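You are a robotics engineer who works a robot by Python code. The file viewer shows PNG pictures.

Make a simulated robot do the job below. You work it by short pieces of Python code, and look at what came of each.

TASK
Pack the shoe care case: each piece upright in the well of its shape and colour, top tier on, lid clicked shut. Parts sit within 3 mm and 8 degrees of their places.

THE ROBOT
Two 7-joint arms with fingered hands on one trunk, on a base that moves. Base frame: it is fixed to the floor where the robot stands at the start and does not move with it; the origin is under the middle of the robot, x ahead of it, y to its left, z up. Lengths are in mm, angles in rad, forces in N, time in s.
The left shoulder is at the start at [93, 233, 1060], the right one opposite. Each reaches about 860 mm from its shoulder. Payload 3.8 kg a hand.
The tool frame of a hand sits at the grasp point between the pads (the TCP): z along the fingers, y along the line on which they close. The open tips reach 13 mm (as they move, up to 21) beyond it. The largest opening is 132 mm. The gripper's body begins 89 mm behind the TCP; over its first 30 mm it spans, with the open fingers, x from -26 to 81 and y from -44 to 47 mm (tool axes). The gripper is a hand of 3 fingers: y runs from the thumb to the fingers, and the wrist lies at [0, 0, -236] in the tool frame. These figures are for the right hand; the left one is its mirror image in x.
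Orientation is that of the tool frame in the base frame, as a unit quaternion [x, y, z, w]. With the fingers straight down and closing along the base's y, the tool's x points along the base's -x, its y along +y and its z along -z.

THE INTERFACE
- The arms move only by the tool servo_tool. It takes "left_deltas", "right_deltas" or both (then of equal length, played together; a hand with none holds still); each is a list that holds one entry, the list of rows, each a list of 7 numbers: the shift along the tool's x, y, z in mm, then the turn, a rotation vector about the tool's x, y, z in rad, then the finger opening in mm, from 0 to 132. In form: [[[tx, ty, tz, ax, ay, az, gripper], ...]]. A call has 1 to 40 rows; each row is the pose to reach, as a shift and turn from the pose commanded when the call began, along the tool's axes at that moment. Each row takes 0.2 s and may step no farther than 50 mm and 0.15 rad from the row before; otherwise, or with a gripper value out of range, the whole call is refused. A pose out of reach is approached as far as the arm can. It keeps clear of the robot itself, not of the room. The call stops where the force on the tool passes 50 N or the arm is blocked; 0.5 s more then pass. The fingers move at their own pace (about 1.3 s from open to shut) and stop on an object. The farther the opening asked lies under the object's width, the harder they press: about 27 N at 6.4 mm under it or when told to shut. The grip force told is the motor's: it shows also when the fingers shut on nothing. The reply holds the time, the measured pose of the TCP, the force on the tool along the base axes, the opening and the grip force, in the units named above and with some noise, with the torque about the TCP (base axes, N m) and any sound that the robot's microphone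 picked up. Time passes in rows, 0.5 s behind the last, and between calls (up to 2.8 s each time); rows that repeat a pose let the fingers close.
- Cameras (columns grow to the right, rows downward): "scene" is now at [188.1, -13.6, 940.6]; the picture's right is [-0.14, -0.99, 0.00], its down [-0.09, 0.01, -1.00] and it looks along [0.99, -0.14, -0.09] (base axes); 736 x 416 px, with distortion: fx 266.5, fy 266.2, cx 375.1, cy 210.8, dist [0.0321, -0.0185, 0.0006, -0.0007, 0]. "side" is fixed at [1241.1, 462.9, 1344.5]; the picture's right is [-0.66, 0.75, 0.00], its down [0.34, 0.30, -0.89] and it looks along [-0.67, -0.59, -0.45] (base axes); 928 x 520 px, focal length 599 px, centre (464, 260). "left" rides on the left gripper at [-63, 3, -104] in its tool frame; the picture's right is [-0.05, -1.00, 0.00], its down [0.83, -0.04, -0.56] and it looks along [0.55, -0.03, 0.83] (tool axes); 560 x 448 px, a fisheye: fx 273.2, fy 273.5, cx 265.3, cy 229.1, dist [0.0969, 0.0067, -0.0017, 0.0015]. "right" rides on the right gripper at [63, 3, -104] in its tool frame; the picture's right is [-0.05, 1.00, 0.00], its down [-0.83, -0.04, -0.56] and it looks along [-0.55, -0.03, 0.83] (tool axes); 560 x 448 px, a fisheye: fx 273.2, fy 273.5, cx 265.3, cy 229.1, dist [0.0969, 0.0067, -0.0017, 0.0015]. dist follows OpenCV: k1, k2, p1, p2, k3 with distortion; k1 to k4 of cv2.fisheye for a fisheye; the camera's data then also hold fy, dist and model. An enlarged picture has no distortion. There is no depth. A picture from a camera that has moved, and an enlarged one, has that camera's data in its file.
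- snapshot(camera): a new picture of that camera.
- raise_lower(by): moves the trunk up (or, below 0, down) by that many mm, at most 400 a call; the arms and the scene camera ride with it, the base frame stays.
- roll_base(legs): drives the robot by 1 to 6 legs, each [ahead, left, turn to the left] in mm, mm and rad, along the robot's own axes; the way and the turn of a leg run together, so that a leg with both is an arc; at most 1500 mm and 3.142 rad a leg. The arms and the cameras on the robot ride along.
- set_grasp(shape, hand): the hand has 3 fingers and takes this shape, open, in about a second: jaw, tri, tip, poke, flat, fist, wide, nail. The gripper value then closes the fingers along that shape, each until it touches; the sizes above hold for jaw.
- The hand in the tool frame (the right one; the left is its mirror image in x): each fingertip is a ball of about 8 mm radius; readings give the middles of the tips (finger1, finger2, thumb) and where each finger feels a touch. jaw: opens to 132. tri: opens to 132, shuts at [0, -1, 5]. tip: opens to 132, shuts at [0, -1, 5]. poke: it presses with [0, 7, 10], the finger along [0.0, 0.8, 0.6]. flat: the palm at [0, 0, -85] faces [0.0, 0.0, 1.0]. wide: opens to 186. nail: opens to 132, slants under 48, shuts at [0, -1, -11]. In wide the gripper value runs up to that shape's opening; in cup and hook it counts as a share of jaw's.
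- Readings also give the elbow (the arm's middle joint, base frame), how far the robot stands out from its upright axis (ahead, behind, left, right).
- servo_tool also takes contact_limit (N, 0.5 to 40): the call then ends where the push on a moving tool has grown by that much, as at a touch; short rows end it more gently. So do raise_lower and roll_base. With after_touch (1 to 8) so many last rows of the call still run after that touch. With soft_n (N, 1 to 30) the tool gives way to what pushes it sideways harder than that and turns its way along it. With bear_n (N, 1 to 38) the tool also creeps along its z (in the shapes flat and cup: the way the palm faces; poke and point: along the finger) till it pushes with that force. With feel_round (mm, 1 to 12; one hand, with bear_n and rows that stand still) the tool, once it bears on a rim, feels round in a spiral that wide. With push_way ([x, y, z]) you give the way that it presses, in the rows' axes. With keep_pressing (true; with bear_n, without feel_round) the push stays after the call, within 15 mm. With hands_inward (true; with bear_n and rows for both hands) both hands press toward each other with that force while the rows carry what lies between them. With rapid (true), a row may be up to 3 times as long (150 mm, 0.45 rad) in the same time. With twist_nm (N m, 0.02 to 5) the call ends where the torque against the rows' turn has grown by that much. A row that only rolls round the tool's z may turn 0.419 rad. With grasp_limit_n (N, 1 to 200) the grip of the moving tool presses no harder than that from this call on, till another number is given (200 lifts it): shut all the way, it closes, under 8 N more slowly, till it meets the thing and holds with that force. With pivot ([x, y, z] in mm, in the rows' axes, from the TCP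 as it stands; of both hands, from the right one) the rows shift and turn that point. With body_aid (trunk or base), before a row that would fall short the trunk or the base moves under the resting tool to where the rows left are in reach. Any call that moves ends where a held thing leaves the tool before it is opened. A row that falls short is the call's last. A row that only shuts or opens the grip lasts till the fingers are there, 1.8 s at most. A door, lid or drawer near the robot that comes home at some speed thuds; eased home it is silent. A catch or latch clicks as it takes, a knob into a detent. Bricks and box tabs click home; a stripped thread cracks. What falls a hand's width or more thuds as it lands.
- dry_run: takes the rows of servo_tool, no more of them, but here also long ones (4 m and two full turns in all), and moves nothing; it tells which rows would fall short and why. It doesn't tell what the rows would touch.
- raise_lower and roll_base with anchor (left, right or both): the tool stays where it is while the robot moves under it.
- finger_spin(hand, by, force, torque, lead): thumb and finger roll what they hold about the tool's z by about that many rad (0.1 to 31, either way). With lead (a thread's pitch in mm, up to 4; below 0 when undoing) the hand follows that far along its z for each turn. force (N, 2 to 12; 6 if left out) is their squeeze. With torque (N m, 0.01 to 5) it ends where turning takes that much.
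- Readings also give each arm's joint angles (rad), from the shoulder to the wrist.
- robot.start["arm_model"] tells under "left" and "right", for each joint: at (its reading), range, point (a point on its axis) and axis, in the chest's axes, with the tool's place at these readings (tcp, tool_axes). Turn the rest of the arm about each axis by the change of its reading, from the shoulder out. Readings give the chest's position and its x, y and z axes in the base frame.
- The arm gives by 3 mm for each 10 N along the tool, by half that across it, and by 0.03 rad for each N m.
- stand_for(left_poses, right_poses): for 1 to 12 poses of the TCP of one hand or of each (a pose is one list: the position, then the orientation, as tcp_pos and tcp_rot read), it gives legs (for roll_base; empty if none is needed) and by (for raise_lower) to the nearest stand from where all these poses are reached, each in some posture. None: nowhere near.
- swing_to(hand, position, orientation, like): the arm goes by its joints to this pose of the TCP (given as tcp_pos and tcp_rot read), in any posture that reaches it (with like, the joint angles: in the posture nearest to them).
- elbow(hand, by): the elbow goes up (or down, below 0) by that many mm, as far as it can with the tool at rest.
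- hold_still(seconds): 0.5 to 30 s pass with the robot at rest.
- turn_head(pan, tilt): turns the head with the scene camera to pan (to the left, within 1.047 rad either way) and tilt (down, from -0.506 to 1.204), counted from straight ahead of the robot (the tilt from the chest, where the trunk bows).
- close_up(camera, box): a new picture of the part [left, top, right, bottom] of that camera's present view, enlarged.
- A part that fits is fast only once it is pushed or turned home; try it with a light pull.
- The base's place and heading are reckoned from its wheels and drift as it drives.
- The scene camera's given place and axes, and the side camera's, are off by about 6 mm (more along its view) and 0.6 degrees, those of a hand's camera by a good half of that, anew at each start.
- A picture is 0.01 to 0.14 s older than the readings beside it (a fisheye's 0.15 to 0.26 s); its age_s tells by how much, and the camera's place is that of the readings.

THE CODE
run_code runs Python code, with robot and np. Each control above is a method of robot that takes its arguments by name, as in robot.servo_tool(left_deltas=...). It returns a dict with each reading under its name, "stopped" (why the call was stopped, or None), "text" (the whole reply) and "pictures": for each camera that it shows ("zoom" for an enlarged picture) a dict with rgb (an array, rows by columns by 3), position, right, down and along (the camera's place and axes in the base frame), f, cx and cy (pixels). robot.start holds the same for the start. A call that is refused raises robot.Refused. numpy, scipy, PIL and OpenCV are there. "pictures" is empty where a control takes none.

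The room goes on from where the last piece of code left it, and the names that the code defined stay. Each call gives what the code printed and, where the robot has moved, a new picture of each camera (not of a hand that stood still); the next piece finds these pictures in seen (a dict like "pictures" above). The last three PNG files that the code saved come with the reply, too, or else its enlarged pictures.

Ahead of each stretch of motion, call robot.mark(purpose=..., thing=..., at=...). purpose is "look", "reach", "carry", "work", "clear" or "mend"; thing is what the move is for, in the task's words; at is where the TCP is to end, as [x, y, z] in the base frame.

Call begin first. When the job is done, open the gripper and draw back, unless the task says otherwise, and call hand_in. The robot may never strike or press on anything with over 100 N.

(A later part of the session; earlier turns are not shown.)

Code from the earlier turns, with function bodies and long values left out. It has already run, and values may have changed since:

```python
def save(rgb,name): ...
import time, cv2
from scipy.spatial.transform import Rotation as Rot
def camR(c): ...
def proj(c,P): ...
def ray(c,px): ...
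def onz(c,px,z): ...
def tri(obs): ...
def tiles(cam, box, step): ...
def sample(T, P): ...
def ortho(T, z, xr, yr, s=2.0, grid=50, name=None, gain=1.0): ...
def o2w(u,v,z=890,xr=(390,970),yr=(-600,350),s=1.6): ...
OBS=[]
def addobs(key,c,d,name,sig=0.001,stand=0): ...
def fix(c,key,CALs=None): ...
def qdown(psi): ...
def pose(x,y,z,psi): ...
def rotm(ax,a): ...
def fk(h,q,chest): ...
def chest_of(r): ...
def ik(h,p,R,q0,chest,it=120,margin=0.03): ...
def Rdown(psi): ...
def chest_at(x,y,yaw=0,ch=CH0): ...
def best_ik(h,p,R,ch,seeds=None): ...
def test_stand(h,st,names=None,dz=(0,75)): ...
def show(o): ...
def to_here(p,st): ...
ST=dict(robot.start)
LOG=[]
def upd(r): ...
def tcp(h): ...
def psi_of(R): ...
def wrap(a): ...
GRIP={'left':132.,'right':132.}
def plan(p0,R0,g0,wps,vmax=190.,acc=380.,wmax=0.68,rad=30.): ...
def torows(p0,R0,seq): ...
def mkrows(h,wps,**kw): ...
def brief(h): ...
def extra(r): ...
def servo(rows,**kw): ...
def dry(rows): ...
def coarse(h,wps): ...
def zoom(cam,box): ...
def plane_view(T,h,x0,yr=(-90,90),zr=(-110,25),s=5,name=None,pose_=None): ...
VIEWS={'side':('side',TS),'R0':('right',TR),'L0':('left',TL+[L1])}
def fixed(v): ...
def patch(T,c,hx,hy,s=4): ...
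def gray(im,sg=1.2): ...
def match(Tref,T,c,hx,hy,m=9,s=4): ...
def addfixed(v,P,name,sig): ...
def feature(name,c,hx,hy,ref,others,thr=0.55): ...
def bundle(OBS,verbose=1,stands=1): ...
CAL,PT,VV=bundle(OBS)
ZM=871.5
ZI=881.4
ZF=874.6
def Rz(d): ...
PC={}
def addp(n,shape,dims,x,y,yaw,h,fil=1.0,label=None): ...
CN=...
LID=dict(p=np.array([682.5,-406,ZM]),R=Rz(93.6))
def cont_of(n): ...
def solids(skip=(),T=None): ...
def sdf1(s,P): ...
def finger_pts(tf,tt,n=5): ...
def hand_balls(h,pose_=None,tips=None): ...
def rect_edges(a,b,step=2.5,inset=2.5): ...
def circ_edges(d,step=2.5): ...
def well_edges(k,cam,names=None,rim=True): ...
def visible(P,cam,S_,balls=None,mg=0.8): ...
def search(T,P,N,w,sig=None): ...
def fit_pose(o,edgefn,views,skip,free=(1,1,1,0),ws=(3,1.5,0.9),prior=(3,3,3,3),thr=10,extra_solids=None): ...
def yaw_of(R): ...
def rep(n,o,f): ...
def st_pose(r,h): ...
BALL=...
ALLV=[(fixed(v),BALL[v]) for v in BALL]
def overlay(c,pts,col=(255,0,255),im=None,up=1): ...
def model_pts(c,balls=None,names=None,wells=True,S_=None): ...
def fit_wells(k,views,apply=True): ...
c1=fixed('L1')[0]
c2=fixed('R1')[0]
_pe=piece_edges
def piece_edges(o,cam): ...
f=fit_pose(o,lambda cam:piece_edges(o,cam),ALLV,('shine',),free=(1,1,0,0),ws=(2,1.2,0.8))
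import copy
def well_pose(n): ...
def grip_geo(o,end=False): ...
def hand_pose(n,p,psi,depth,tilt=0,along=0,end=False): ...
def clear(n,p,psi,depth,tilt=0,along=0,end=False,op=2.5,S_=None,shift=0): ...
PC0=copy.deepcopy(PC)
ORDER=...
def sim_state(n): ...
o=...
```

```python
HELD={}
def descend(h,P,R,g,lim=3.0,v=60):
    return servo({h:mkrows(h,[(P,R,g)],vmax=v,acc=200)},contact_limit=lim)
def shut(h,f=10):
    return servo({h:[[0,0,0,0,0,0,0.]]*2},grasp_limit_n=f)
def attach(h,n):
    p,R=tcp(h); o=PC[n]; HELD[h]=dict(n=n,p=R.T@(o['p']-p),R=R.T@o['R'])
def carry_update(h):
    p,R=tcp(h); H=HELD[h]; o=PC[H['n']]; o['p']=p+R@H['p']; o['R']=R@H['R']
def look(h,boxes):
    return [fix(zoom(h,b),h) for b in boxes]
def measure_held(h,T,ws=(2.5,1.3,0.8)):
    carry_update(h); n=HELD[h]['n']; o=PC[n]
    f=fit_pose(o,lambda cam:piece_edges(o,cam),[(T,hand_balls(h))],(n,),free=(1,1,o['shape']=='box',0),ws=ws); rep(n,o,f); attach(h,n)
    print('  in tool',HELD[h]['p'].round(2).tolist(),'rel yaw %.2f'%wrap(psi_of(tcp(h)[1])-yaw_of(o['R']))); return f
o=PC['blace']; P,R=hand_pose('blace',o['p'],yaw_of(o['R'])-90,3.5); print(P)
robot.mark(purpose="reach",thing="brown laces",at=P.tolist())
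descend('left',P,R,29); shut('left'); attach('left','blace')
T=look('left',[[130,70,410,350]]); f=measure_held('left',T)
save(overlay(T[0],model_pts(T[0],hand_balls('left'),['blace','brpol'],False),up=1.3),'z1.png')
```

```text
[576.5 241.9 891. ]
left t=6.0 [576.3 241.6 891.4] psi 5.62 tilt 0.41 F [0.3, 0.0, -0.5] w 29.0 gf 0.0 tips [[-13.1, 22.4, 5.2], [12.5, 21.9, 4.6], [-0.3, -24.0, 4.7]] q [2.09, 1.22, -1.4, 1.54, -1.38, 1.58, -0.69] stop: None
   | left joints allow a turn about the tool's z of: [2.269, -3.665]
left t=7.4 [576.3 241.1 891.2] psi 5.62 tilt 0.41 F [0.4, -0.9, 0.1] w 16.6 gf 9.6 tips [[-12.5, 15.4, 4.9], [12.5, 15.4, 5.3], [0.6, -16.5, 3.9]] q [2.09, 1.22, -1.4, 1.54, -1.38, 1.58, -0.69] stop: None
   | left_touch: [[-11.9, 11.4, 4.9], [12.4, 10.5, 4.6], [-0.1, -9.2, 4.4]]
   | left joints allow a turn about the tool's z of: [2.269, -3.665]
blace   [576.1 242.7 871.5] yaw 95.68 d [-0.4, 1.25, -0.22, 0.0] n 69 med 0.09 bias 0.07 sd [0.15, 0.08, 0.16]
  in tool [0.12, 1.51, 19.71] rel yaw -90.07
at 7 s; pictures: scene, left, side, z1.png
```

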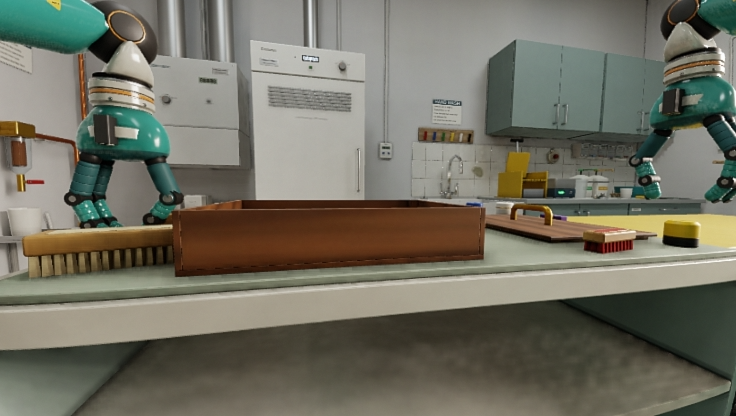

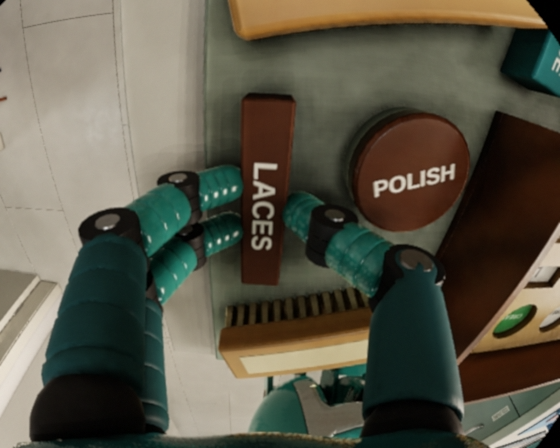

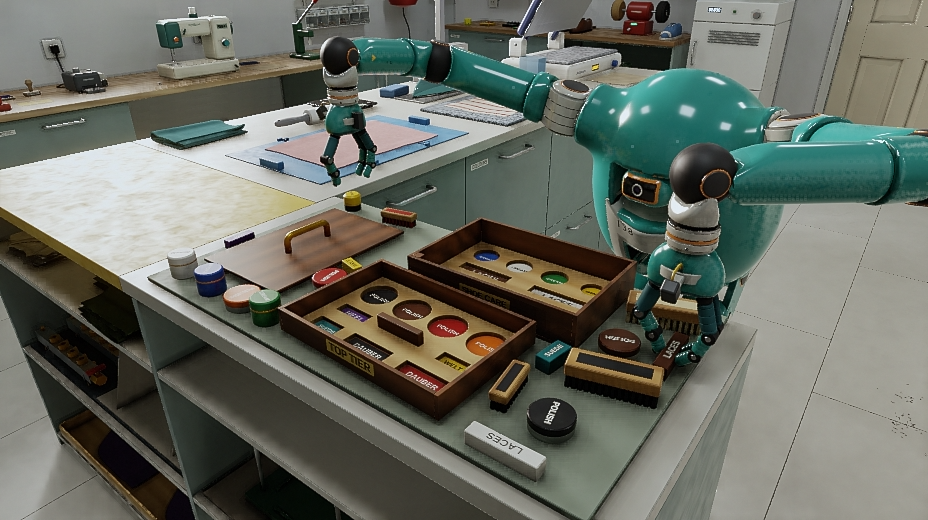

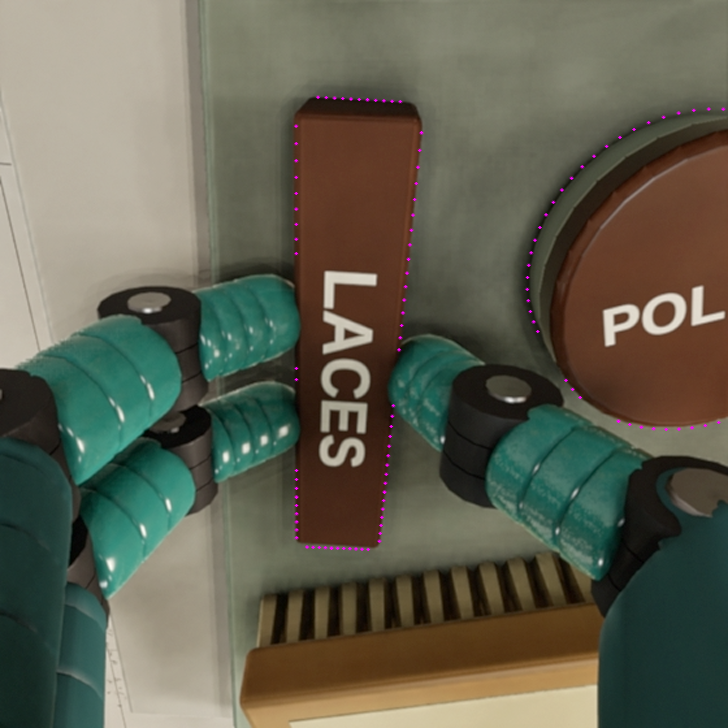

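```python
def piece_pts(o):
    E=rect_edges(*o['dims'],step=8,inset=0) if o['shape']=='box' else circ_edges(o['dims'][0],8)
    return np.vstack([np.c_[E[:,:2],np.full(len(E),z)] for z in(0,o['h']/2)]+[[[0,0,0]]])
def path_clear(h,seq,skip=(),from_row=0):
    H=HELD.get(h); S_=solids(tuple(skip)+((H['n'],) if H else ())); best={}
    p0,R0=tcp(h); full=[(p0,R0,GRIP[h])]+list(seq)
    for i in range(from_row,len(full)-1):
        for f in(0.33,0.66,1):
            p=full[i][0]*(1-f)+full[i+1][0]*f; R=full[i+1][1] if f>0.5 else full[i][1]
            w=ST[h+'_width']+2 if H else max(full[i+1][2],full[i][2])
            F,lab=finger_pts(w/2+8,w/2+9); sets=[('hand',p+F[:,:3]@R.T,F[:,3])]
            if H and H['n'] in PC: sets.append(('piece',p+(H['p']+piece_pts(PC[H['n']])@H['R'].T)@R.T,0))
            for s in S_:
                if s[4]=='mat' or 'insert' in s[4]: continue
                for k,W,rr in sets:
                    d=float((sdf1(s,W)-rr).min())
                    if k not in best or d<best[k][0]: best[k]=(round(d,1),s[4],i)
    return best
def go(h,wps,check=True,minc=0.5,skip=(),kw={},**skw):
    p0,R0=tcp(h); seq=plan(p0,R0,GRIP[h],wps,**kw); c=path_clear(h,seq,skip); print('rows',len(seq),'clear',c)
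    if check and min(v[0] for v in c.values())<minc: raise Exception('too close')
    return servo({h:torows(p0,R0,seq)},**skw)
def put_pose(h,psi,dz,ptilt=0,off=(0,0)):
    """TCP pose that holds the piece over its well, bottom centre dz above the floor; ptilt leans piece and hand to the finger side"""
    H=HELD[h]; n=H['n']; o=PC[n]; wp,wR=well_pose(n)
    if o['shape']=='box': c=[wR,wR@Rz(180)]
    else: c=[Rz(a) for a in np.arange(0,360,0.25)]
    Rp=min(c,key=lambda R_:abs(wrap(psi_of(R_@H['R'].T)-psi))); Rt=Rp@H['R'].T
    if ptilt: Rt=rotm(Rdown(psi_of(Rt))[:,0],np.radians(ptilt))@Rt
    return wp+wR@[off[0],off[1],0]+[0,0,dz]-Rt@H['p'],Rt
def up(p,z): return np.array([p[0],p[1],z])
def measure_cont(h,T,k,ws=(2.5,1.3,0.8),free=(1,1,1,0),rim=False,names=None):
    f=fit_pose(CN[k],lambda cam:well_edges(k,cam,names,rim)[0],[(T,hand_balls(h))],(),free=free,ws=ws,prior=(3,3,0.5,1)); rep(k,CN[k],f)
    for n in CN[k]['wells']:
        if PC[n].get('placed'): PC[n]['p'],PC[n]['R']=well_pose(n)
    return f
def hover_look(h,name='z1.png',boxes=([130,50,410,330],[0,0,560,448]),ws=(2.5,1.3,0.8)):
    T=look(h,boxes); n=HELD[h]['n']; measure_held(h,T,ws=(1.5,0.8)); f=measure_cont(h,T,cont_of(n),ws=ws)
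    wp,wR=well_pose(n); print('  piece - well',(wR.T@(PC[n]['p']-wp)).round(2).tolist(),'yaw %.2f'%(((yaw_of(PC[n]['R'])-yaw_of(wR))+90)%180-90))
    b=hand_balls(h); im=overlay(T[0],model_pts(T[0],b,[]),(0,255,255),up=1.4); im=overlay(T[0],model_pts(T[0],b,[n],False),im=im,up=1.4); save(im,name); return T
P,R=put_pose('left',94,14); p0,R0=tcp('left'); print(P)
robot.mark(purpose="carry",thing="brown laces",at=put_pose('left',94,1)[0].tolist())
go('left',[(up(p0,965),None,None),(up(P,965),R,None),(P,None,None)])
T=hover_look('left')
```

```text
[559.6 -88.8 908.3]
rows 17 clear {'hand': (9.5, 'brpol', 0), 'piece': (18.5, 'casewall', 8)}
left t=11.2 [561.1 -90.2 908.6] psi 94.37 tilt 0.49 F [-0.5, -0.3, -0.1] w 16.7 gf 9.8 tips [[-12.5, 15.4, 4.9], [12.5, 15.4, 5.3], [0.6, -16.5, 3.9]] q [2.34, 0.37, -1.49, 0.96, -1.26, 1.58, 1.16] stop: None
   | left_touch: [[-11.9, 10.4, 5.4], [12.2, 11.8, 5.1], [0.3, -9.2, 4.6]]
   | left joints allow a turn about the tool's z of: [4.189, -1.92]
blace   [560.3 -90.8 888.9] yaw -174.86 d [0.85, -0.38, 0.7, 0.0] n 44 med 0.20 bias -0.11 sd [0.13, 0.31, 0.24]
  in tool [0.56, 0.69, 19.7] rel yaw -90.77
case    [550.5 -22.2 871.5] yaw 3.78 d [-1.47, -0.91, -0.29, 0.0] n 223 med 0.35 bias -0.17 sd [0.07, 0.08, 0.06]
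  piece - well [4.07, -1.15, 14.3] yaw 1.36
at 11 s; pictures: scene, left, side, z1.png
```

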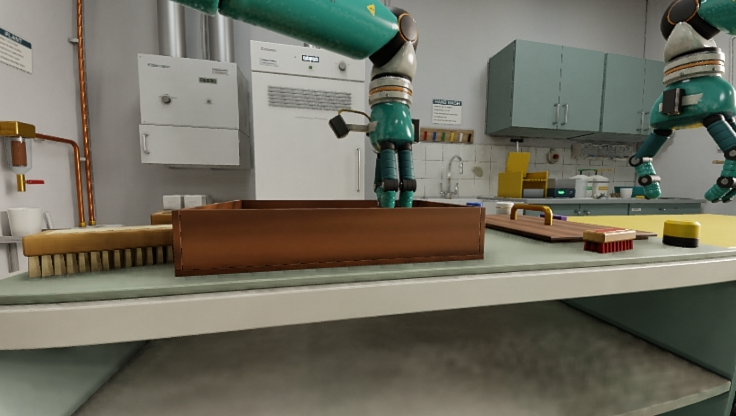

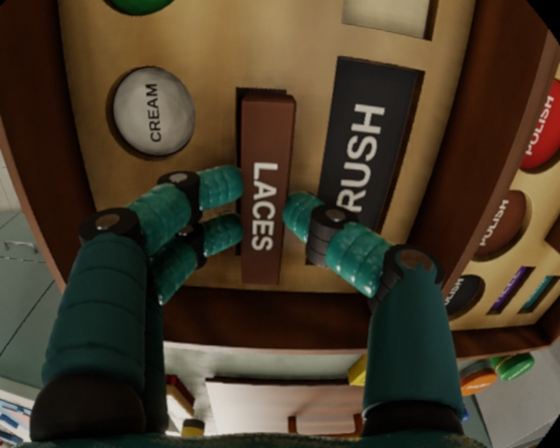

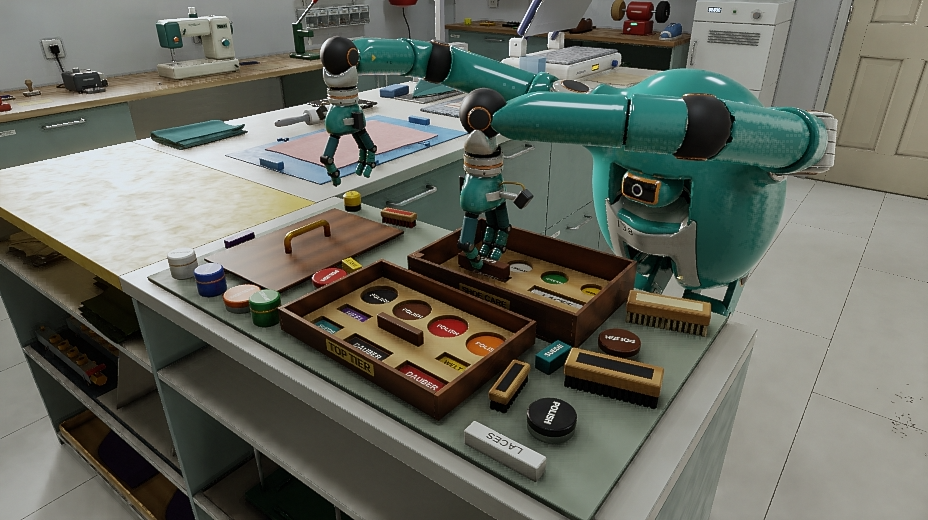

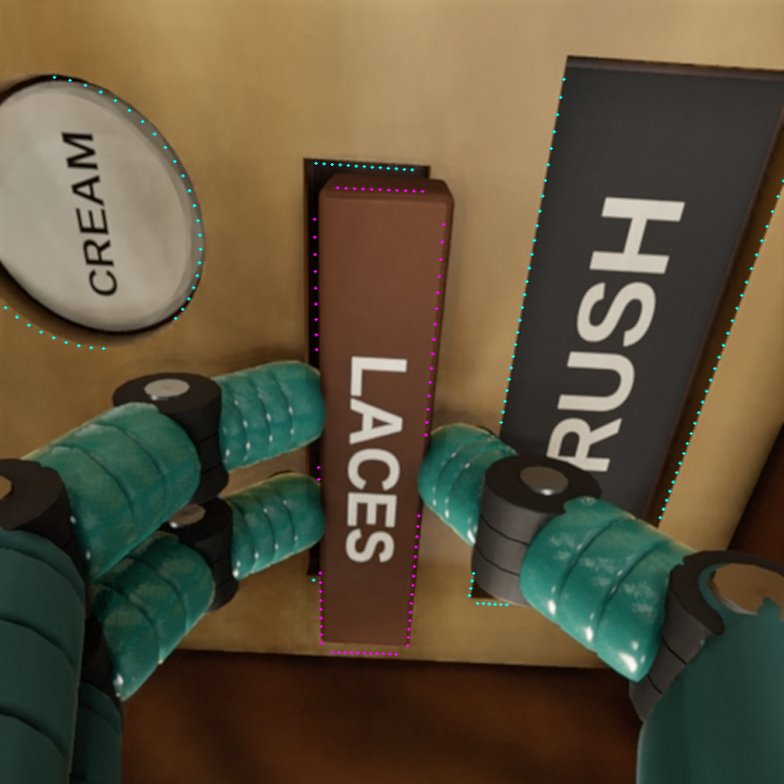

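```python
r=robot.close_up(camera='left',box=[130,50,410,330]); print(r.keys()); print(r['text'][:600])
c=r['pictures']['zoom']; p,R=tcp('left'); print(R.T@(c['position']-p), (camR(c)@R).round(4).tolist())
for v,rr,h in (('L0',robot.start,'left'),('R0',robot.start,'right')):
    c=VIEWS[v][1][0]; p,R=st_pose(rr,h); print(v,(R.T@(c['position']-p)).round(2).tolist(), (camR(c)@R).round(4).tolist())
print(seen['left']['position'],r['pictures']['zoom']['position'])
```

```text
dict_keys(['stopped', 'text', '1.67 times; it has an f, cx and cy of its own', 'pictures'])
1.67 times; it has an f, cx and cy of its own
[ -63.2    3.6 -102.5] [[-0.0525, -0.9986, -0.0017], [0.8327, -0.0428, -0.5521], [0.5512, -0.0304, 0.8338]]
L0 [-61.7, 3.78, -102.82] [[-0.0502, -0.9987, -0.0006], [0.832, -0.0415, -0.5533], [0.5526, -0.0282, 0.833]]
R0 [63.91, 2.57, -105.2] [[-0.0498, 0.9988, -0.0018], [-0.8301, -0.0424, -0.556], [-0.5554, -0.0262, 0.8312]]
[ 553.6  -27.4 1011.1] [ 553.6  -27.4 1011.1]
at 11 s; pictures: 138_zoom.png
```

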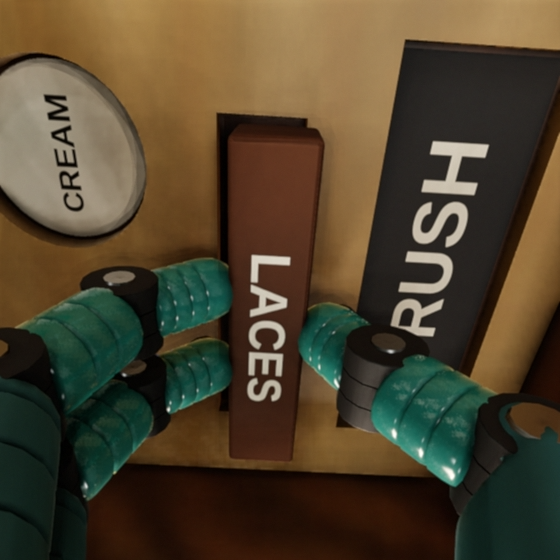

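```python
def orth(M): u,s,vt=np.linalg.svd(np.array(M,float)); return u@vt
MNT={'left':(np.array([-63,3.2,-103.7]),orth([[-0.0508,-0.9987,0],[0.8316,-0.0422,-0.5538],[0.5531,-0.0283,0.8327]])),
     'right':(np.array([63,3.2,-103.7]),orth([[-0.0508,0.9987,0],[-0.8316,-0.0422,-0.5538],[-0.5531,-0.0283,0.8327]]))}
TP={}; MLOG=[]
def cam2tcp(h,c):
    R=camR(c).T@MNT[h][1]; return np.array(c['position'],float)-R@MNT[h][0],R
def tcp(h): return TP[h]
def sync(h,r=None):
    c=(r or {}).get('pictures',{}).get(h) or robot.snapshot(camera=h)['pictures'][h]
    TP[h]=cam2tcp(h,c); p,R=st_pose(ST,h); MLOG.append((h,np.r_[TP[h][1].T@(p-TP[h][0]),Rot.from_matrix(TP[h][1].T@R).as_rotvec()*1000])); return c
def servo(rows,**kw):
    n=max(len(v) for v in rows.values())
    a={h+'_deltas':[v+[v[-1]]*(n-len(v))] for h,v in rows.items()}
    r=upd(robot.servo_tool(**a,**kw)); LOG.append(r['text'])
    for h,v in rows.items(): GRIP[h]=v[-1][6]; sync(h); brief(h)
    extra(r); return r
def extra(r):
    for l in r['text'].split('\n'):
        k=l.split(':')[0]
        if not any(k.startswith(a) for a in ('left_','right_','clock','trunk travel','robot x','stands out','chest','head pan','left joints','right joints')) or 'touch' in k: print('   |',l)
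for h in('left','right'): sync(h); brief(h)
print(MLOG)
HELD['left']=dict(n='blace',p=np.array([0,1.2,19.7]),R=Rdown(0).T@Rz(90))
carry_update('left'); T=look('left',([130,50,410,330],[0,0,560,448])); measure_held('left',T,ws=(3,1.5,0.8))
CN['case']['p']=np.array([551.9,-21.2,ZM]); CN['case']['R']=Rz(4.07)
f=measure_cont('left',T,'case',ws=(3,2,1.3,0.8),free=(1,1,1,1))
b=hand_balls('left'); save(np.hstack([overlay(c,model_pts(c,b,['blace']),up=1.5) for c in T]),'z1.png')
```

```text
left t=11.2 [561.  -89.8 907.2] psi 94.47 tilt 0.42 F [-0.5, -0.3, -0.1] w 16.7 gf 9.8 tips [[-12.5, 15.4, 4.9], [12.5, 15.4, 5.3], [0.6, -16.5, 3.9]] q [2.34, 0.37, -1.49, 0.96, -1.26, 1.58, 1.16] stop: None
right t=11.2 [ 501.4 -499.   946.7] psi 94.07 tilt 0.11 F [-0.3, 0.8, 0.4] w 56.5 gf 0.1 tips [[10.4, 36.6, 5.1], [-12.3, 35.9, 5.1], [0.0, -37.1, 4.6]] q [2.04, 1.75, -1.38, 1.46, -1.33, 1.7, 0.12] stop: None
[('left', array([ 0.4, -0.1, -1.4, -1.5,  2.1,  1.7])), ('right', array([-0.6,  1.4, -0.8, -2.6,  2.6,  0.4]))]
blace   [560.1 -87.2 887.5] yaw -174.44 d [0.49, 2.63, 1.08, 0.0] n 53 med 0.13 bias -0.01 sd [0.1, 0.16, 0.19]
  in tool [-2.59, 0.51, 19.7] rel yaw -91.08
case    [550.7 -21.8 870.1] yaw 3.65 d [-1.17, -0.6, -0.42, -1.39] n 240 med 0.20 bias -0.05 sd [0.06, 0.07, 0.06, 0.12]
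at 11 s; pictures: z1.png
```

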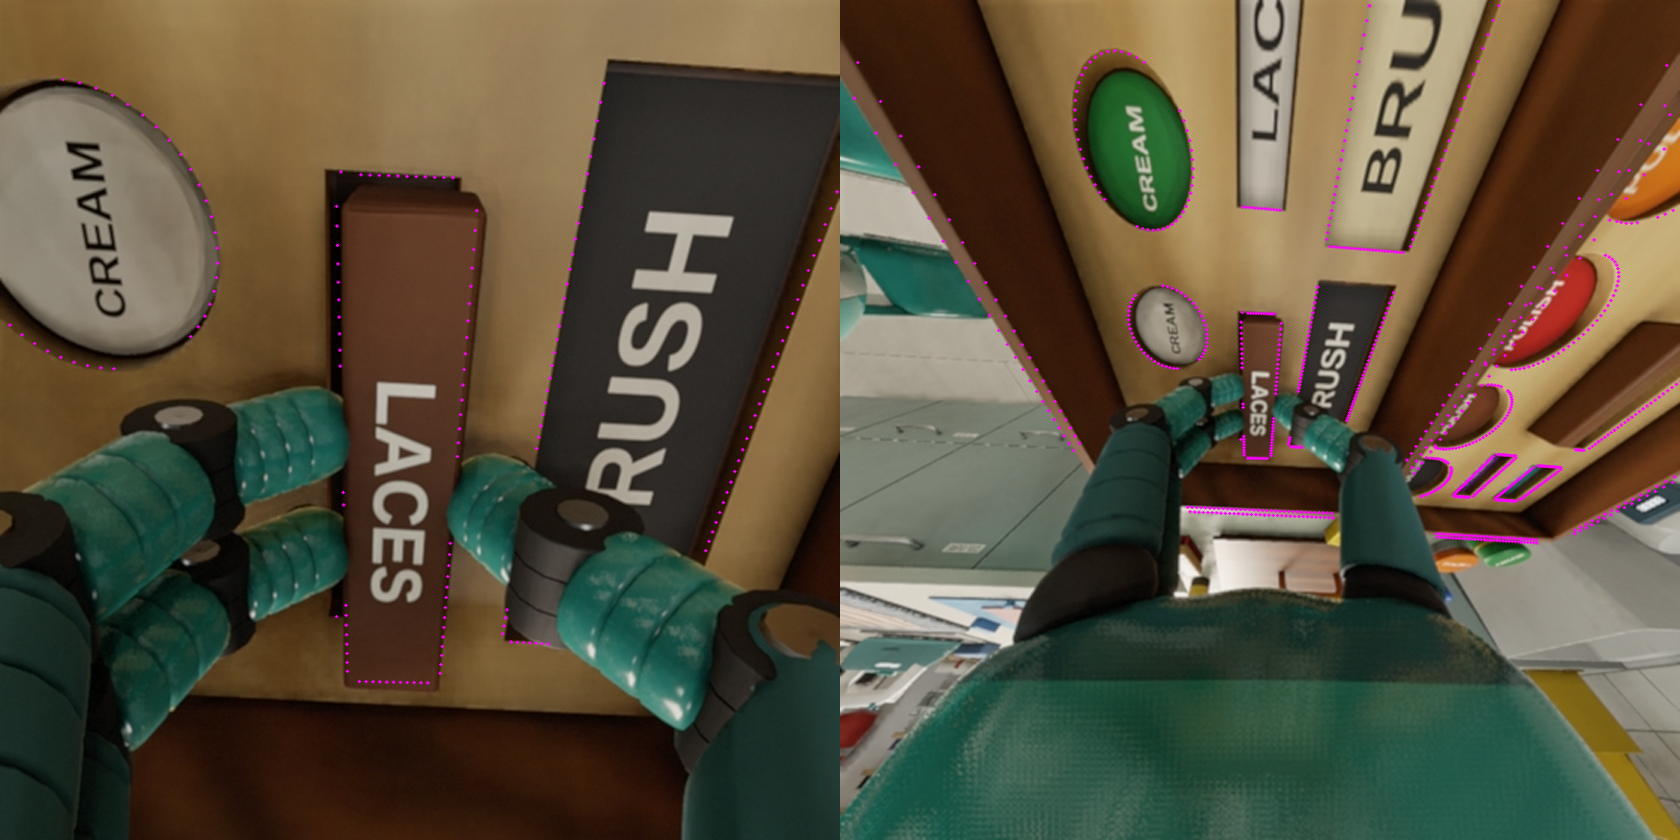

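```python
VIEWS['L2']=('left',[zoom('left',b) for b in ([130,50,410,330],[60,0,300,200],[280,0,520,200],[400,100,560,330])]); BALL['L2']=hand_balls('left')
def addfeat(name,v,ref,c,hx,hy,thr=0.6):
    P,q=match(fixed(ref),fixed(v),np.array(c,float),hx,hy,m=5); print(name,v,None if P is None else (P-c)[:2].round(2).tolist(),round(q,2))
    if q>thr:
        addfixed(v,P,name,0.001)
        if not any(o['name']==name and o['view']==ref for o in OBS): addfixed(ref,np.array(c,float),name,0.0008)
def refpt(name,ref,z):
    o=[o for o in OBS if o['name']==name and o['view']==ref][0]; k=o['key']; C=CAL[k]; d=o['R'].T@Rot.from_rotvec(C[3:]).apply(o['R']@o['d']); p=o['o']+o['R'].T@C[:3]; return p+d*(z-p[2])/d[2]
for nm,ref,hx,hy in [('fwWhite','L0',6,14),('fwGreen','L0',6,14),('fwLw','L0',6,24),('fwBc','L0',11,36),('fwBr','R0',4,16)]:
    addfeat(nm,'L2',ref,refpt(nm,ref,875),hx,hy)
for v in('L2','R0'): addfeat('fwBb2',v,'L0',(608,-55,875),11,18)
CAL,PT,VV=bundle(OBS,0)
print({k:PT[k].round(1).tolist() for k in PT if k[0]=='f'})
```

```text
fwWhite L2 [-1.0, -0.97] 0.73
fwGreen L2 [-1.04, -1.21] 0.37
fwLw L2 None 0
fwBc L2 [-1.37, -1.01] 0.44
fwBr L2 [-2.58, 0.14] 0.68
fwBb2 L2 [-1.53, -0.51] 0.98
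fwBb2 R0 [0.17, -0.28] 0.95
side [ 0.6 -1.5 -4.7] [-0.01, 0.13, 0.11] +- [1.9 2.4 1.7] [0.13, 0.13, 0.12]
scene [ 2.3 -6.8  3.5] [0.38, 0.26, -0.18] +- [1.7 2.4 1.2] [0.37, 0.21, 0.2]
left [1.5 2.5 3.5] [-0.06, -0.2, 0.09] +- [0.6 1.1 1.6] [0.12, 0.12, 0.09]
right [0.2 0.4 9.6] [0.1, -0.15, -0.05] +- [0.9 1.3 1.7] [0.13, 0.14, 0.12]
  L0 [ 0.2  0.1 -0.1] [-0.01, 0.01, 0.02]
  L1 [-0.2 -0.2  0.3] [0.01, -0.03, -0.03]
  L2 [ 0.1  0.1 -0.2] [-0.01, 0.01, 0.02]
  R0 [-0.  -0.1  0.2] [0.03, -0.01, 0.0]
  R1 [ 0.   0.1 -0.1] [-0.02, 0.0, -0.01]
  scene [ 0.  -0.1  0. ] [0.01, 0.01, -0.0]
  side [ 0. -0. -0.] [-0.0, 0.0, 0.0]
{'fBlace': [573.8, 239.5, 889.7], 'fBrpol': [602.1, 182.1, 891.7], 'fCb1': [473.6, 239.6, 905.4], 'fGreen': [865.2, -249.7, 910.0], 'fRdaub': [489.2, -366.1, 892.2], 'fRed': [744.0, -259.1, 890.8], 'fShineTop': [501.1, -497.7, 903.9], 'fSuede': [676.4, 131.1, 891.7], 'fWelt': [686.5, -272.6, 886.7], 'fwBb': [609.6, -90.4, 875.0], 'fwBb2': [607.4, -55.8, 875.1], 'fwBc': [600.2, 50.8, 875.4], 'fwBlk': [721.7, -165.7, 874.9], 'fwBlue': [506.6, -127.3, 874.6], 'fwBr': [719.5, -96.0, 875.0], 'fwGreen': [497.2, 9.4, 875.0], 'fwLb': [557.3, -88.8, 875.0], 'fwLw': [547.5, 46.8, 875.1], 'fwShine': [492.4, 77.6, 875.1], 'fwWhite': [502.0, -58.5, 874.7]}
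at 11 s; pictures: 144_zoom.png, 145_zoom.png, 146_zoom.png
```

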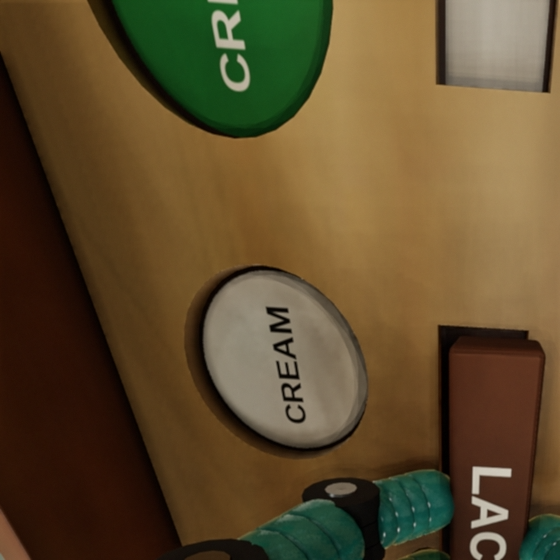

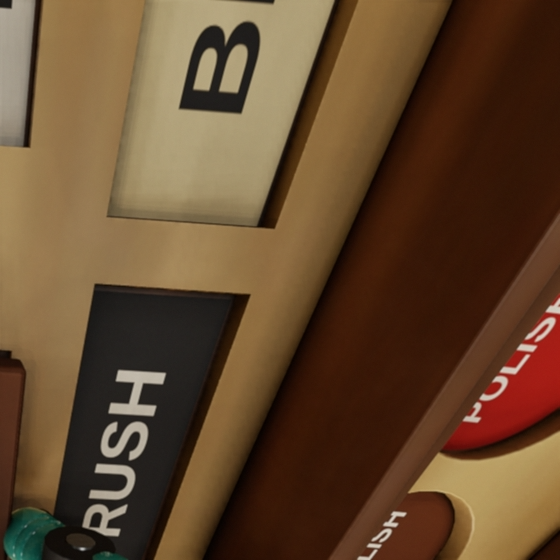

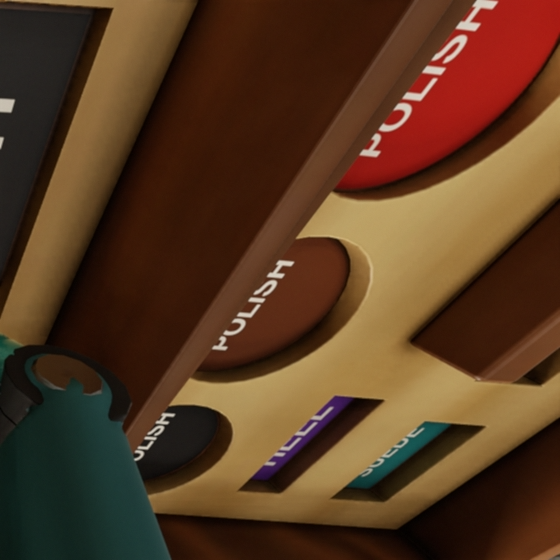

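```python
ALLV=[(fixed(v),BALL[v]) for v in BALL]
for k in CN:
    CN[k]['p'][2]=ZM
    f=fit_pose(CN[k],lambda cam:well_edges(k,cam,None,False)[0],ALLV,(),free=(1,1,1,1),ws=(1.5,0.9)); rep(k,CN[k],f)
    t=copy.deepcopy(CN[k]); f=fit_pose(t,lambda cam:(lambda E,g:E[g=='rim'])(*well_edges(k,cam,None,True)),ALLV,(),free=(1,1,1,1),ws=(1.5,0.9)); rep(k+'rim',t,f)
for n,o in PC.items():
    if n!='blace': f=fit_pose(o,lambda cam:piece_edges(o,cam),ALLV[:5],(n,),free=(1,1,o['shape']=='box',0),ws=(1.2,0.8))
T=look('left',([130,50,410,330],[0,0,560,448]))
for k in CN: CN[k]['p'][2]=ZM
HELD['left']=dict(n='blace',p=np.array([-0.8,0.3,19.7]),R=Rdown(0).T@Rz(90))
measure_held('left',T,ws=(0.8,0.6,0.5))
f=measure_cont('left',T,'case',ws=(1.3,0.8),free=(1,1,1,0))
b=hand_balls('left'); save(overlay(T[0],model_pts(T[0],b,['blace']),up=1.5),'z1.png')
```

```text
case    [551.4 -21.5 871.6] yaw 4.09 d [0.64, 0.28, 0.43, 0.13] n 1652 med 0.27 bias 0.06 sd [0.02, 0.04, 0.02, 0.03]
caserim [551.7 -21.3 871.5] yaw 4.09 d [0.33, 0.21, 0.0, -0.14] n 1113 med 0.34 bias 0.13 sd [0.03, 0.04, 0.02, 0.04]
tier    [769.9 -57.9 871.6] yaw 1.91 d [-0.45, -0.03, 0.11, 0.11] n 1072 med 0.31 bias -0.24 sd [0.05, 0.04, 0.03, 0.03]
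tierrim [770.2 -58.3 871.2] yaw 1.96 d [0.26, -0.38, 0.05, -0.44] n 642 med 0.21 bias 0.04 sd [0.05, 0.05, 0.03, 0.04]
blace   [560.5 -89.5 887.5] yaw -175.25 d [0.01, -0.51, 0.28, 0.0] n 54 med 0.09 bias -0.01 sd [0.12, 0.28, 0.22]
  in tool [-0.29, 0.33, 19.7] rel yaw -90.28
case    [551.1 -21.8 871.5] yaw 4.03 d [-0.26, -0.26, -0.06, 0.0] n 219 med 0.22 bias -0.09 sd [0.06, 0.08, 0.06]
at 11 s; pictures: z1.png
```

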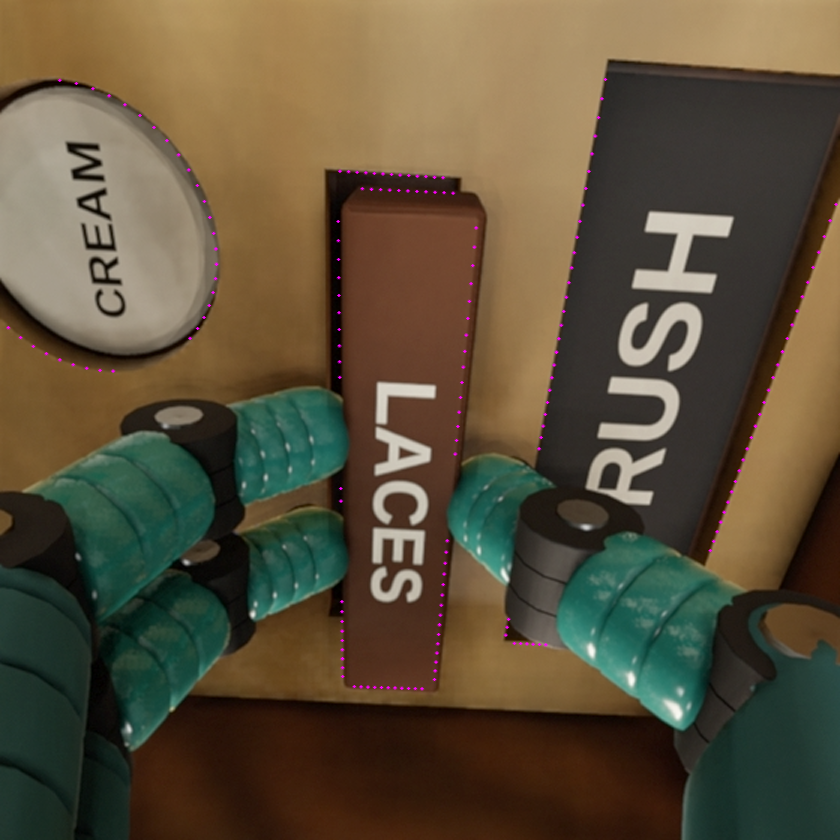

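```python
HELD['left']=dict(n='blace',p=np.array([-0.3,-0.35,19.7]),R=Rdown(0).T@Rz(90)); PC['blace']['dims']=[20,92]; PC['wlace']['dims']=[20,92]; PC['blace']['fil']=PC['wlace']['fil']=1.5
def err(h):
    carry_update(h); n=HELD[h]['n']; wp,wR=well_pose(n); e=wR.T@(PC[n]['p']-wp)
    print('  piece - well',e.round(2).tolist(),'yaw %.2f'%(((yaw_of(PC[n]['R'])-yaw_of(wR))+90)%180-90)); return e
def insert(h,psi,dz,ptilt=0,off=(0,0),lim=2.5):
    e=err(h); P1,R=put_pose(h,psi,min(e[2],max(10.5,e[2]-3)),ptilt,off); P2,_=put_pose(h,psi,dz,ptilt,off); p0,R0=tcp(h)
    n=int(np.ceil((P1[2]-P2[2])/3.5)); seq=[(P1,R,GRIP[h])]+[(P1+(P2-P1)*k/n,R,GRIP[h]) for k in range(1,n+1)]
    r=servo({h:torows(p0,R0,seq)},contact_limit=lim); err(h); return r
r=insert('left',94,-0.5)
T=look('left',([130,50,410,330],)); save(overlay(T[0],model_pts(T[0],hand_balls('left'),['blace']),up=1.2),'z1.png')
```

```text
piece - well [4.06, -0.15, 12.92] yaw 0.44
left t=13.0 [556.4 -90.1 896.8] psi 94.04 tilt 0.00 F [0.8, 0.5, 0.2] w 16.7 gf 9.7 tips [[-12.5, 15.4, 4.9], [12.5, 15.4, 5.3], [0.6, -16.5, 3.9]] q [2.32, 0.39, -1.51, 1.03, -1.27, 1.54, 1.19] stop: stopped in row 5 (left hand): the force on the tool changed by as much as was asked; the commanded pose now lies on the row's line, as far along as the tool got
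   | left_touch: [[-11.9, 11.0, 4.7], [11.9, 11.6, 5.1], [-0.5, -10.2, 4.9]]
   | stopped in row 5 (left hand): the force on the tool changed by as much as was asked; the commanded pose now lies on the row's line, as far along as the tool got
  piece - well [-0.36, -0.24, 2.5] yaw 0.01
at 13 s; pictures: scene, left, side, z1.png
```

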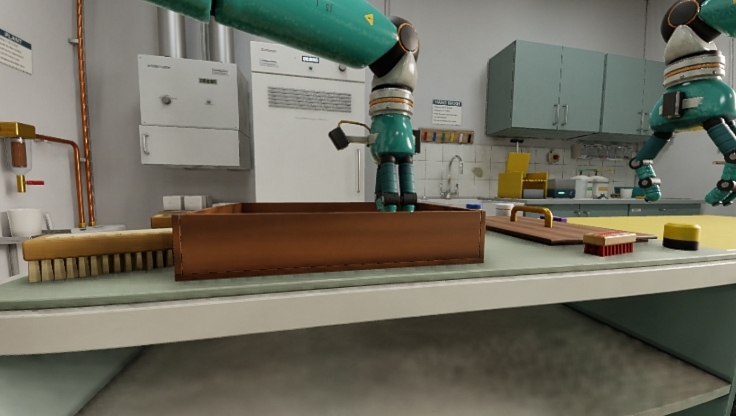

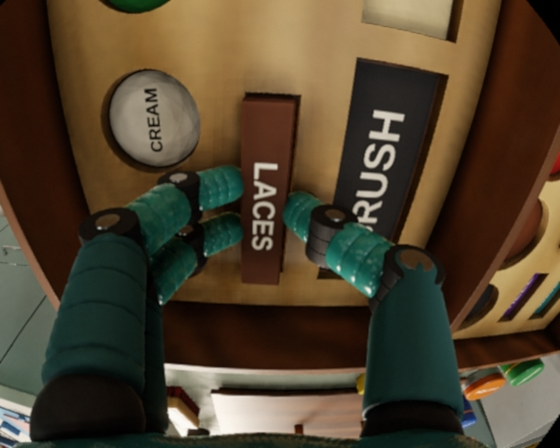

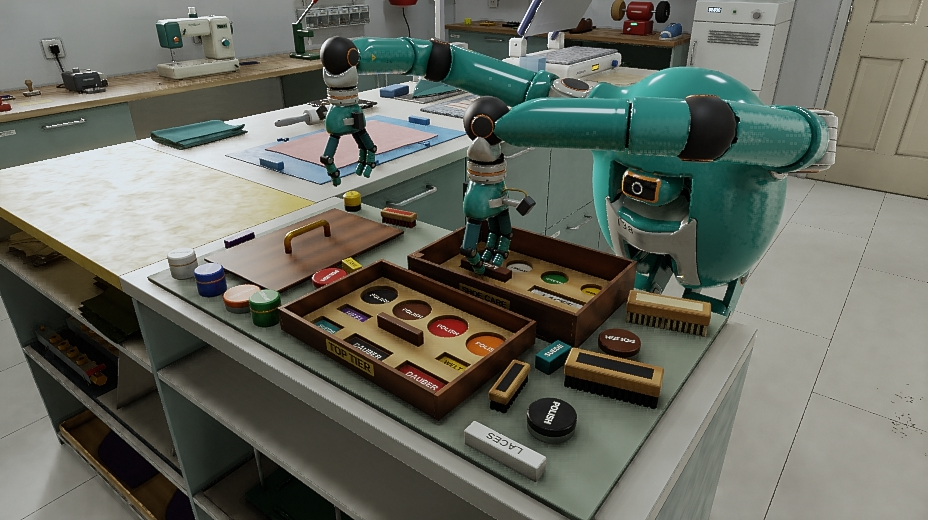

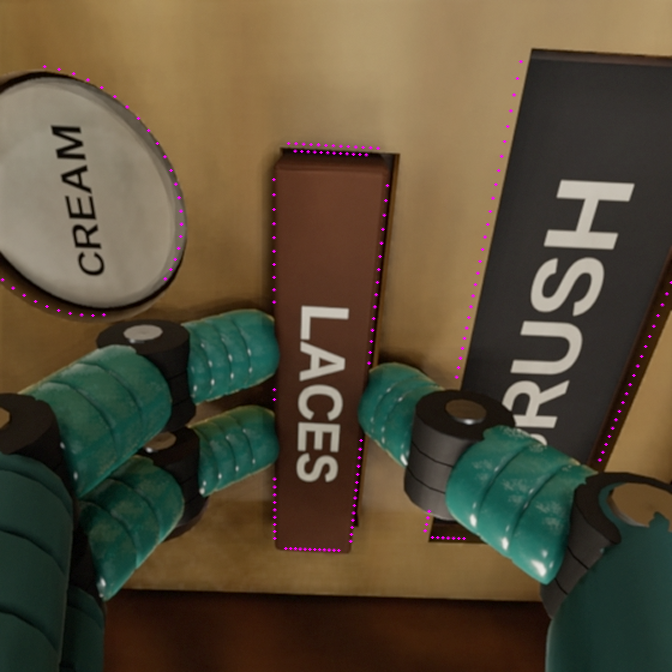

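```python
T=look('left',([130,50,410,330],[0,0,560,448]))
t=copy.deepcopy(CN['case']); f=measure_cont('left',T,'case',ws=(2.5,1.3,0.8),free=(1,1,1,1),rim=True); err('left')
CN['case']['p'][2]=ZM; f=measure_cont('left',T,'case',ws=(1.3,0.8)); err('left')
print([(h,m.round(1).tolist()) for h,m in MLOG])
print(LOG[-1])
for h in('left','right'):
    p,R,_,_=fk(h,ST[h+'_joint angles'],chest_of(ST)); print(h,p,psi_of(R),TP[h][0])
c=zoom('side',[440,220,540,290]); c=fix(c,'side'); save(overlay(c,model_pts(c,hand_balls('left'),['blace'])),'z1.png')
```

```text
case    [552.3 -22.7 872.8] yaw 3.78 d [1.16, -0.88, -0.25, 1.26] n 339 med 0.24 bias 0.01 sd [0.06, 0.06, 0.06, 0.07]
  piece - well [-1.16, 0.73, 1.24] yaw 0.26
case    [553.  -22.6 871.5] yaw 3.79 d [0.68, 0.06, 0.01, 0.0] n 208 med 0.12 bias -0.02 sd [0.07, 0.07, 0.06]
  piece - well [-1.85, 0.71, 2.5] yaw 0.25
[('left', [0.4, -0.1, -1.4, -1.5, 2.1, 1.7]), ('right', [-0.6, 1.4, -0.8, -2.6, 2.6, 0.4]), ('left', [-0.8, 1.3, 1.0, 0.0, 0.0, 1.1])]
clock: 13.0
left_tcp_pos: [555.1, -89.4, 895.8]
left_tcp_rot: [0.731, -0.682, 0.0, 0.0]
left_contact_force: [0.8, 0.5, 0.2]
left_wrist_torque: [0.03, -0.02, 0.03]
left_width: 16.7
left_finger_force: 9.7
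left_shape: jaw
left_fingertips: [[-12.5, 15.4, 4.9], [12.5, 15.4, 5.3], [0.6, -16.5, 3.9]]
left_touch: [[-11.9, 11.0, 4.7], [11.9, 11.6, 5.1], [-0.5, -10.2, 4.9]]
left_joint angles: [2.318, 0.387, -1.51, 1.026, -1.271, 1.538, 1.187]
left_elbow: [399.1, 166.5, 1134.6]
right_tcp_pos: [500.0, -498.5, 947.5]
right_tcp_rot: [0.732, -0.682, 0.001, 0.002]
right_contact_force: [0.0, -0.2, -0.1]
right_wrist_torque: [-0.02, -0.02, 0.0]
right_width: 56.5
right_finger_force: 0.1
right_shape: jaw
right_fingertips: [[10.4, 36.6, 5.1], [-12.3, 35.9, 5.1], [0.0, -37.1, 4.6]]
right_joint angles: [2.033, 1.747, -1.382, 1.463, -1.332, 1.689, 0.12]
right_elbow: [204.5, -527.3, 1142.3]
left joints allow a turn about the tool's z of: [4.189, -1.92]
trunk travel left (down, up): [-352.0, 129.0]
robot x, y, heading: [-2.0, 0.6, -0.003]
stands out: [617.0, 280.0, 303.0, 593.0]
chest position: [45.3, 0.5, 1051.7]
chest axes: [[0.8755, 0.0, -0.4832], [0.0, 1.0, 0.0], [0.4832, 0.0, 0.8755]]
head pan, tilt: [-0.14, 0.087]
stopped in row 5 (left hand): the force on the tool changed by as much as was asked; the commanded pose now lies on the row's line, as far along as the tool got
left [555.9 -89.  896.6] 93.88609375120852 [556.4 -90.1 896.8]
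right [ 500.4 -497.4  946.7] 94.25674346866363 [ 501.4 -499.   946.7]
at 13 s; pictures: z1.png
```

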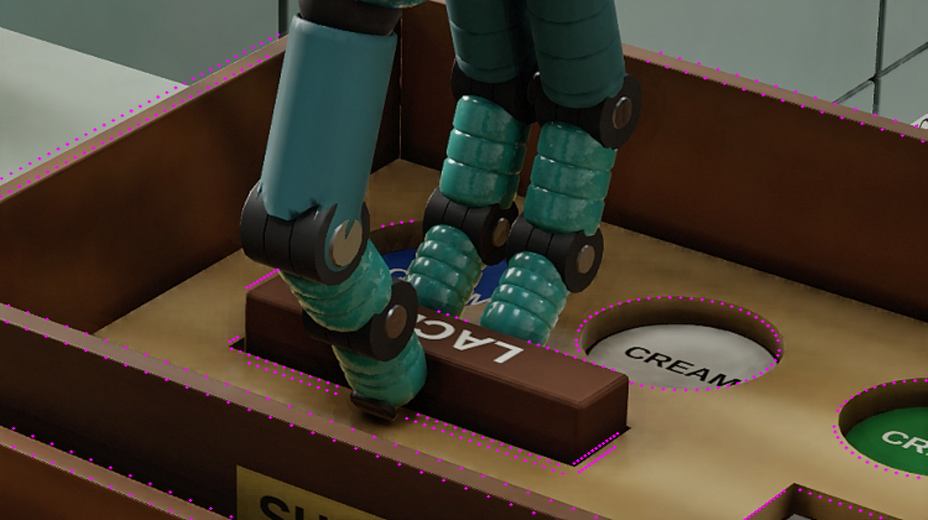

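```python
import re, ast
def parse(t):
    d={}
    for l in t.split('\n'):
        if ': ' in l:
            k,v=l.split(': ',1)
            try: d[k]=ast.literal_eval(v)
            except Exception: pass
    return d
def repose(c,h,pose_):
    p,R=pose_; d=dict(c); d['position']=p+R@MNT[h][0]; d['right'],d['down'],d['along']=MNT[h][1]@R.T; return d
def tcp(h): return st_pose(ST,h)
def sync(h,r=None): pass
_zoom=zoom
def zoom(cam,box):
    c=_zoom(cam,box); return repose(c,cam,tcp(cam)) if cam in MNT else c
RD={'L0':robot.start,'R0':robot.start,'L1':parse(LOG[0]),'R1':parse(LOG[0]),'L2':parse(LOG[3])}
print(RD['L2']['left_tcp_pos'])
for v,rr in RD.items():
    h=VIEWS[v][0]; new=[repose(c,h,st_pose(rr,h)) for c in VIEWS[v][1]]; VIEWS[v]=(h,new); BALL[v]=hand_balls(h,st_pose(rr,h),rr[h+'_fingertips'])
    for o in OBS:
        if o['view']==v: Rn=camR(new[0]); o['d']=Rn.T@(o['R']@o['d']); o['R']=Rn; o['o']=new[0]['position']
VIEWS['L3']=('left',[zoom('left',b) for b in ([130,50,410,330],[60,0,300,200],[280,0,520,200],[400,100,560,330])]); BALL['L3']=hand_balls('left')
CAL,PT,VV=bundle(OBS,0)
for nm,ref,hx,hy in [('fwWhite','L0',6,14),('fwBb2','L0',11,18),('fwBr','R0',4,16)]: addfeat(nm,'L3',ref,refpt(nm,ref,875),hx,hy)
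CAL,PT,VV=bundle(OBS,0)
print({k:PT[k].round(1).tolist() for k in PT if k[0]=='f'})
save(np.zeros((8,8,3)),'z1.png')
```

```text
[561.1, -90.2, 908.6]
side [-1.1 -0.7 -3.5] [0.07, 0.22, 0.21] +- [1.9 2.4 1.7] [0.13, 0.13, 0.12]
scene [ 2.2 -7.   3.9] [0.43, 0.35, -0.24] +- [1.7 2.4 1.2] [0.37, 0.21, 0.2]
left [1.4 2.  4.3] [-0.13, -0.2, 0.24] +- [0.6 1.1 1.6] [0.12, 0.12, 0.09]
right [-0.2  0.5  7.6] [-0.01, -0.16, 0.02] +- [0.9 1.3 1.7] [0.13, 0.14, 0.12]
  L0 [0.  0.2 0.1] [-0.03, -0.01, 0.02]
  L1 [ 0.  -0.1  0. ] [0.01, -0.01, 0.0]
  L2 [-0.  -0.1 -0.1] [0.01, -0.0, -0.01]
  R0 [0.1 0.1 0.1] [-0.0, -0.0, 0.01]
  R1 [-0.1 -0.  -0.1] [0.0, -0.01, -0.01]
  scene [ 0.  -0.1  0. ] [0.01, 0.01, -0.01]
  side [-0. -0. -0.] [0.0, 0.01, 0.01]
fwWhite L3 [-0.94, 0.23] 0.71
fwBb2 L3 [-0.95, 0.52] 0.98
fwBr L3 [4.07, -1.28] 0.3
side [-0.9 -0.7 -3.4] [0.07, 0.21, 0.19] +- [1.9 2.4 1.6] [0.13, 0.13, 0.12]
scene [ 2.2 -7.   3.8] [0.43, 0.35, -0.23] +- [1.7 2.4 1.2] [0.37, 0.21, 0.2]
left [1.4 2.1 4.4] [-0.14, -0.2, 0.23] +- [0.6 1.1 1.6] [0.12, 0.11, 0.09]
right [-0.2  0.4  7.6] [-0.0, -0.15, 0.01] +- [0.9 1.3 1.7] [0.13, 0.14, 0.11]
  L0 [0.1 0.2 0.1] [-0.03, -0.01, 0.02]
  L1 [-0.  -0.1  0. ] [0.01, -0.01, -0.0]
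  L2 [-0.1 -0.3 -0.1] [0.02, -0.0, -0.02]
  L3 [0.1 0.2 0.1] [-0.01, 0.0, 0.02]
  R0 [0.  0.  0.1] [-0.0, -0.01, 0.01]
  R1 [-0.  -0.  -0.1] [0.0, -0.01, -0.01]
  scene [ 0.  -0.1  0. ] [0.01, 0.01, -0.01]
  side [-0. -0. -0.] [0.0, 0.01, 0.0]
{'fBlace': [574.2, 238.7, 889.6], 'fBrpol': [602.3, 181.3, 891.5], 'fCb1': [474.1, 239.0, 905.3], 'fGreen': [864.3, -250.5, 910.3], 'fRdaub': [488.2, -365.6, 893.9], 'fRed': [743.3, -259.7, 891.2], 'fShineTop': [500.0, -497.5, 904.8], 'fSuede': [676.5, 130.3, 891.5], 'fWelt': [685.8, -273.1, 887.2], 'fwBb': [609.4, -90.9, 875.1], 'fwBb2': [607.2, -56.4, 875.1], 'fwBc': [600.2, 50.2, 875.4], 'fwBlk': [721.1, -166.4, 875.2], 'fwBlue': [506.4, -127.6, 875.0], 'fwBr': [719.1, -96.8, 875.3], 'fwGreen': [497.3, 9.0, 875.2], 'fwLb': [557.1, -89.2, 875.2], 'fwLw': [547.6, 46.3, 875.1], 'fwShine': [492.5, 77.0, 875.2], 'fwWhite': [501.9, -58.8, 875.1]}
at 13 s; pictures: z1.png
```

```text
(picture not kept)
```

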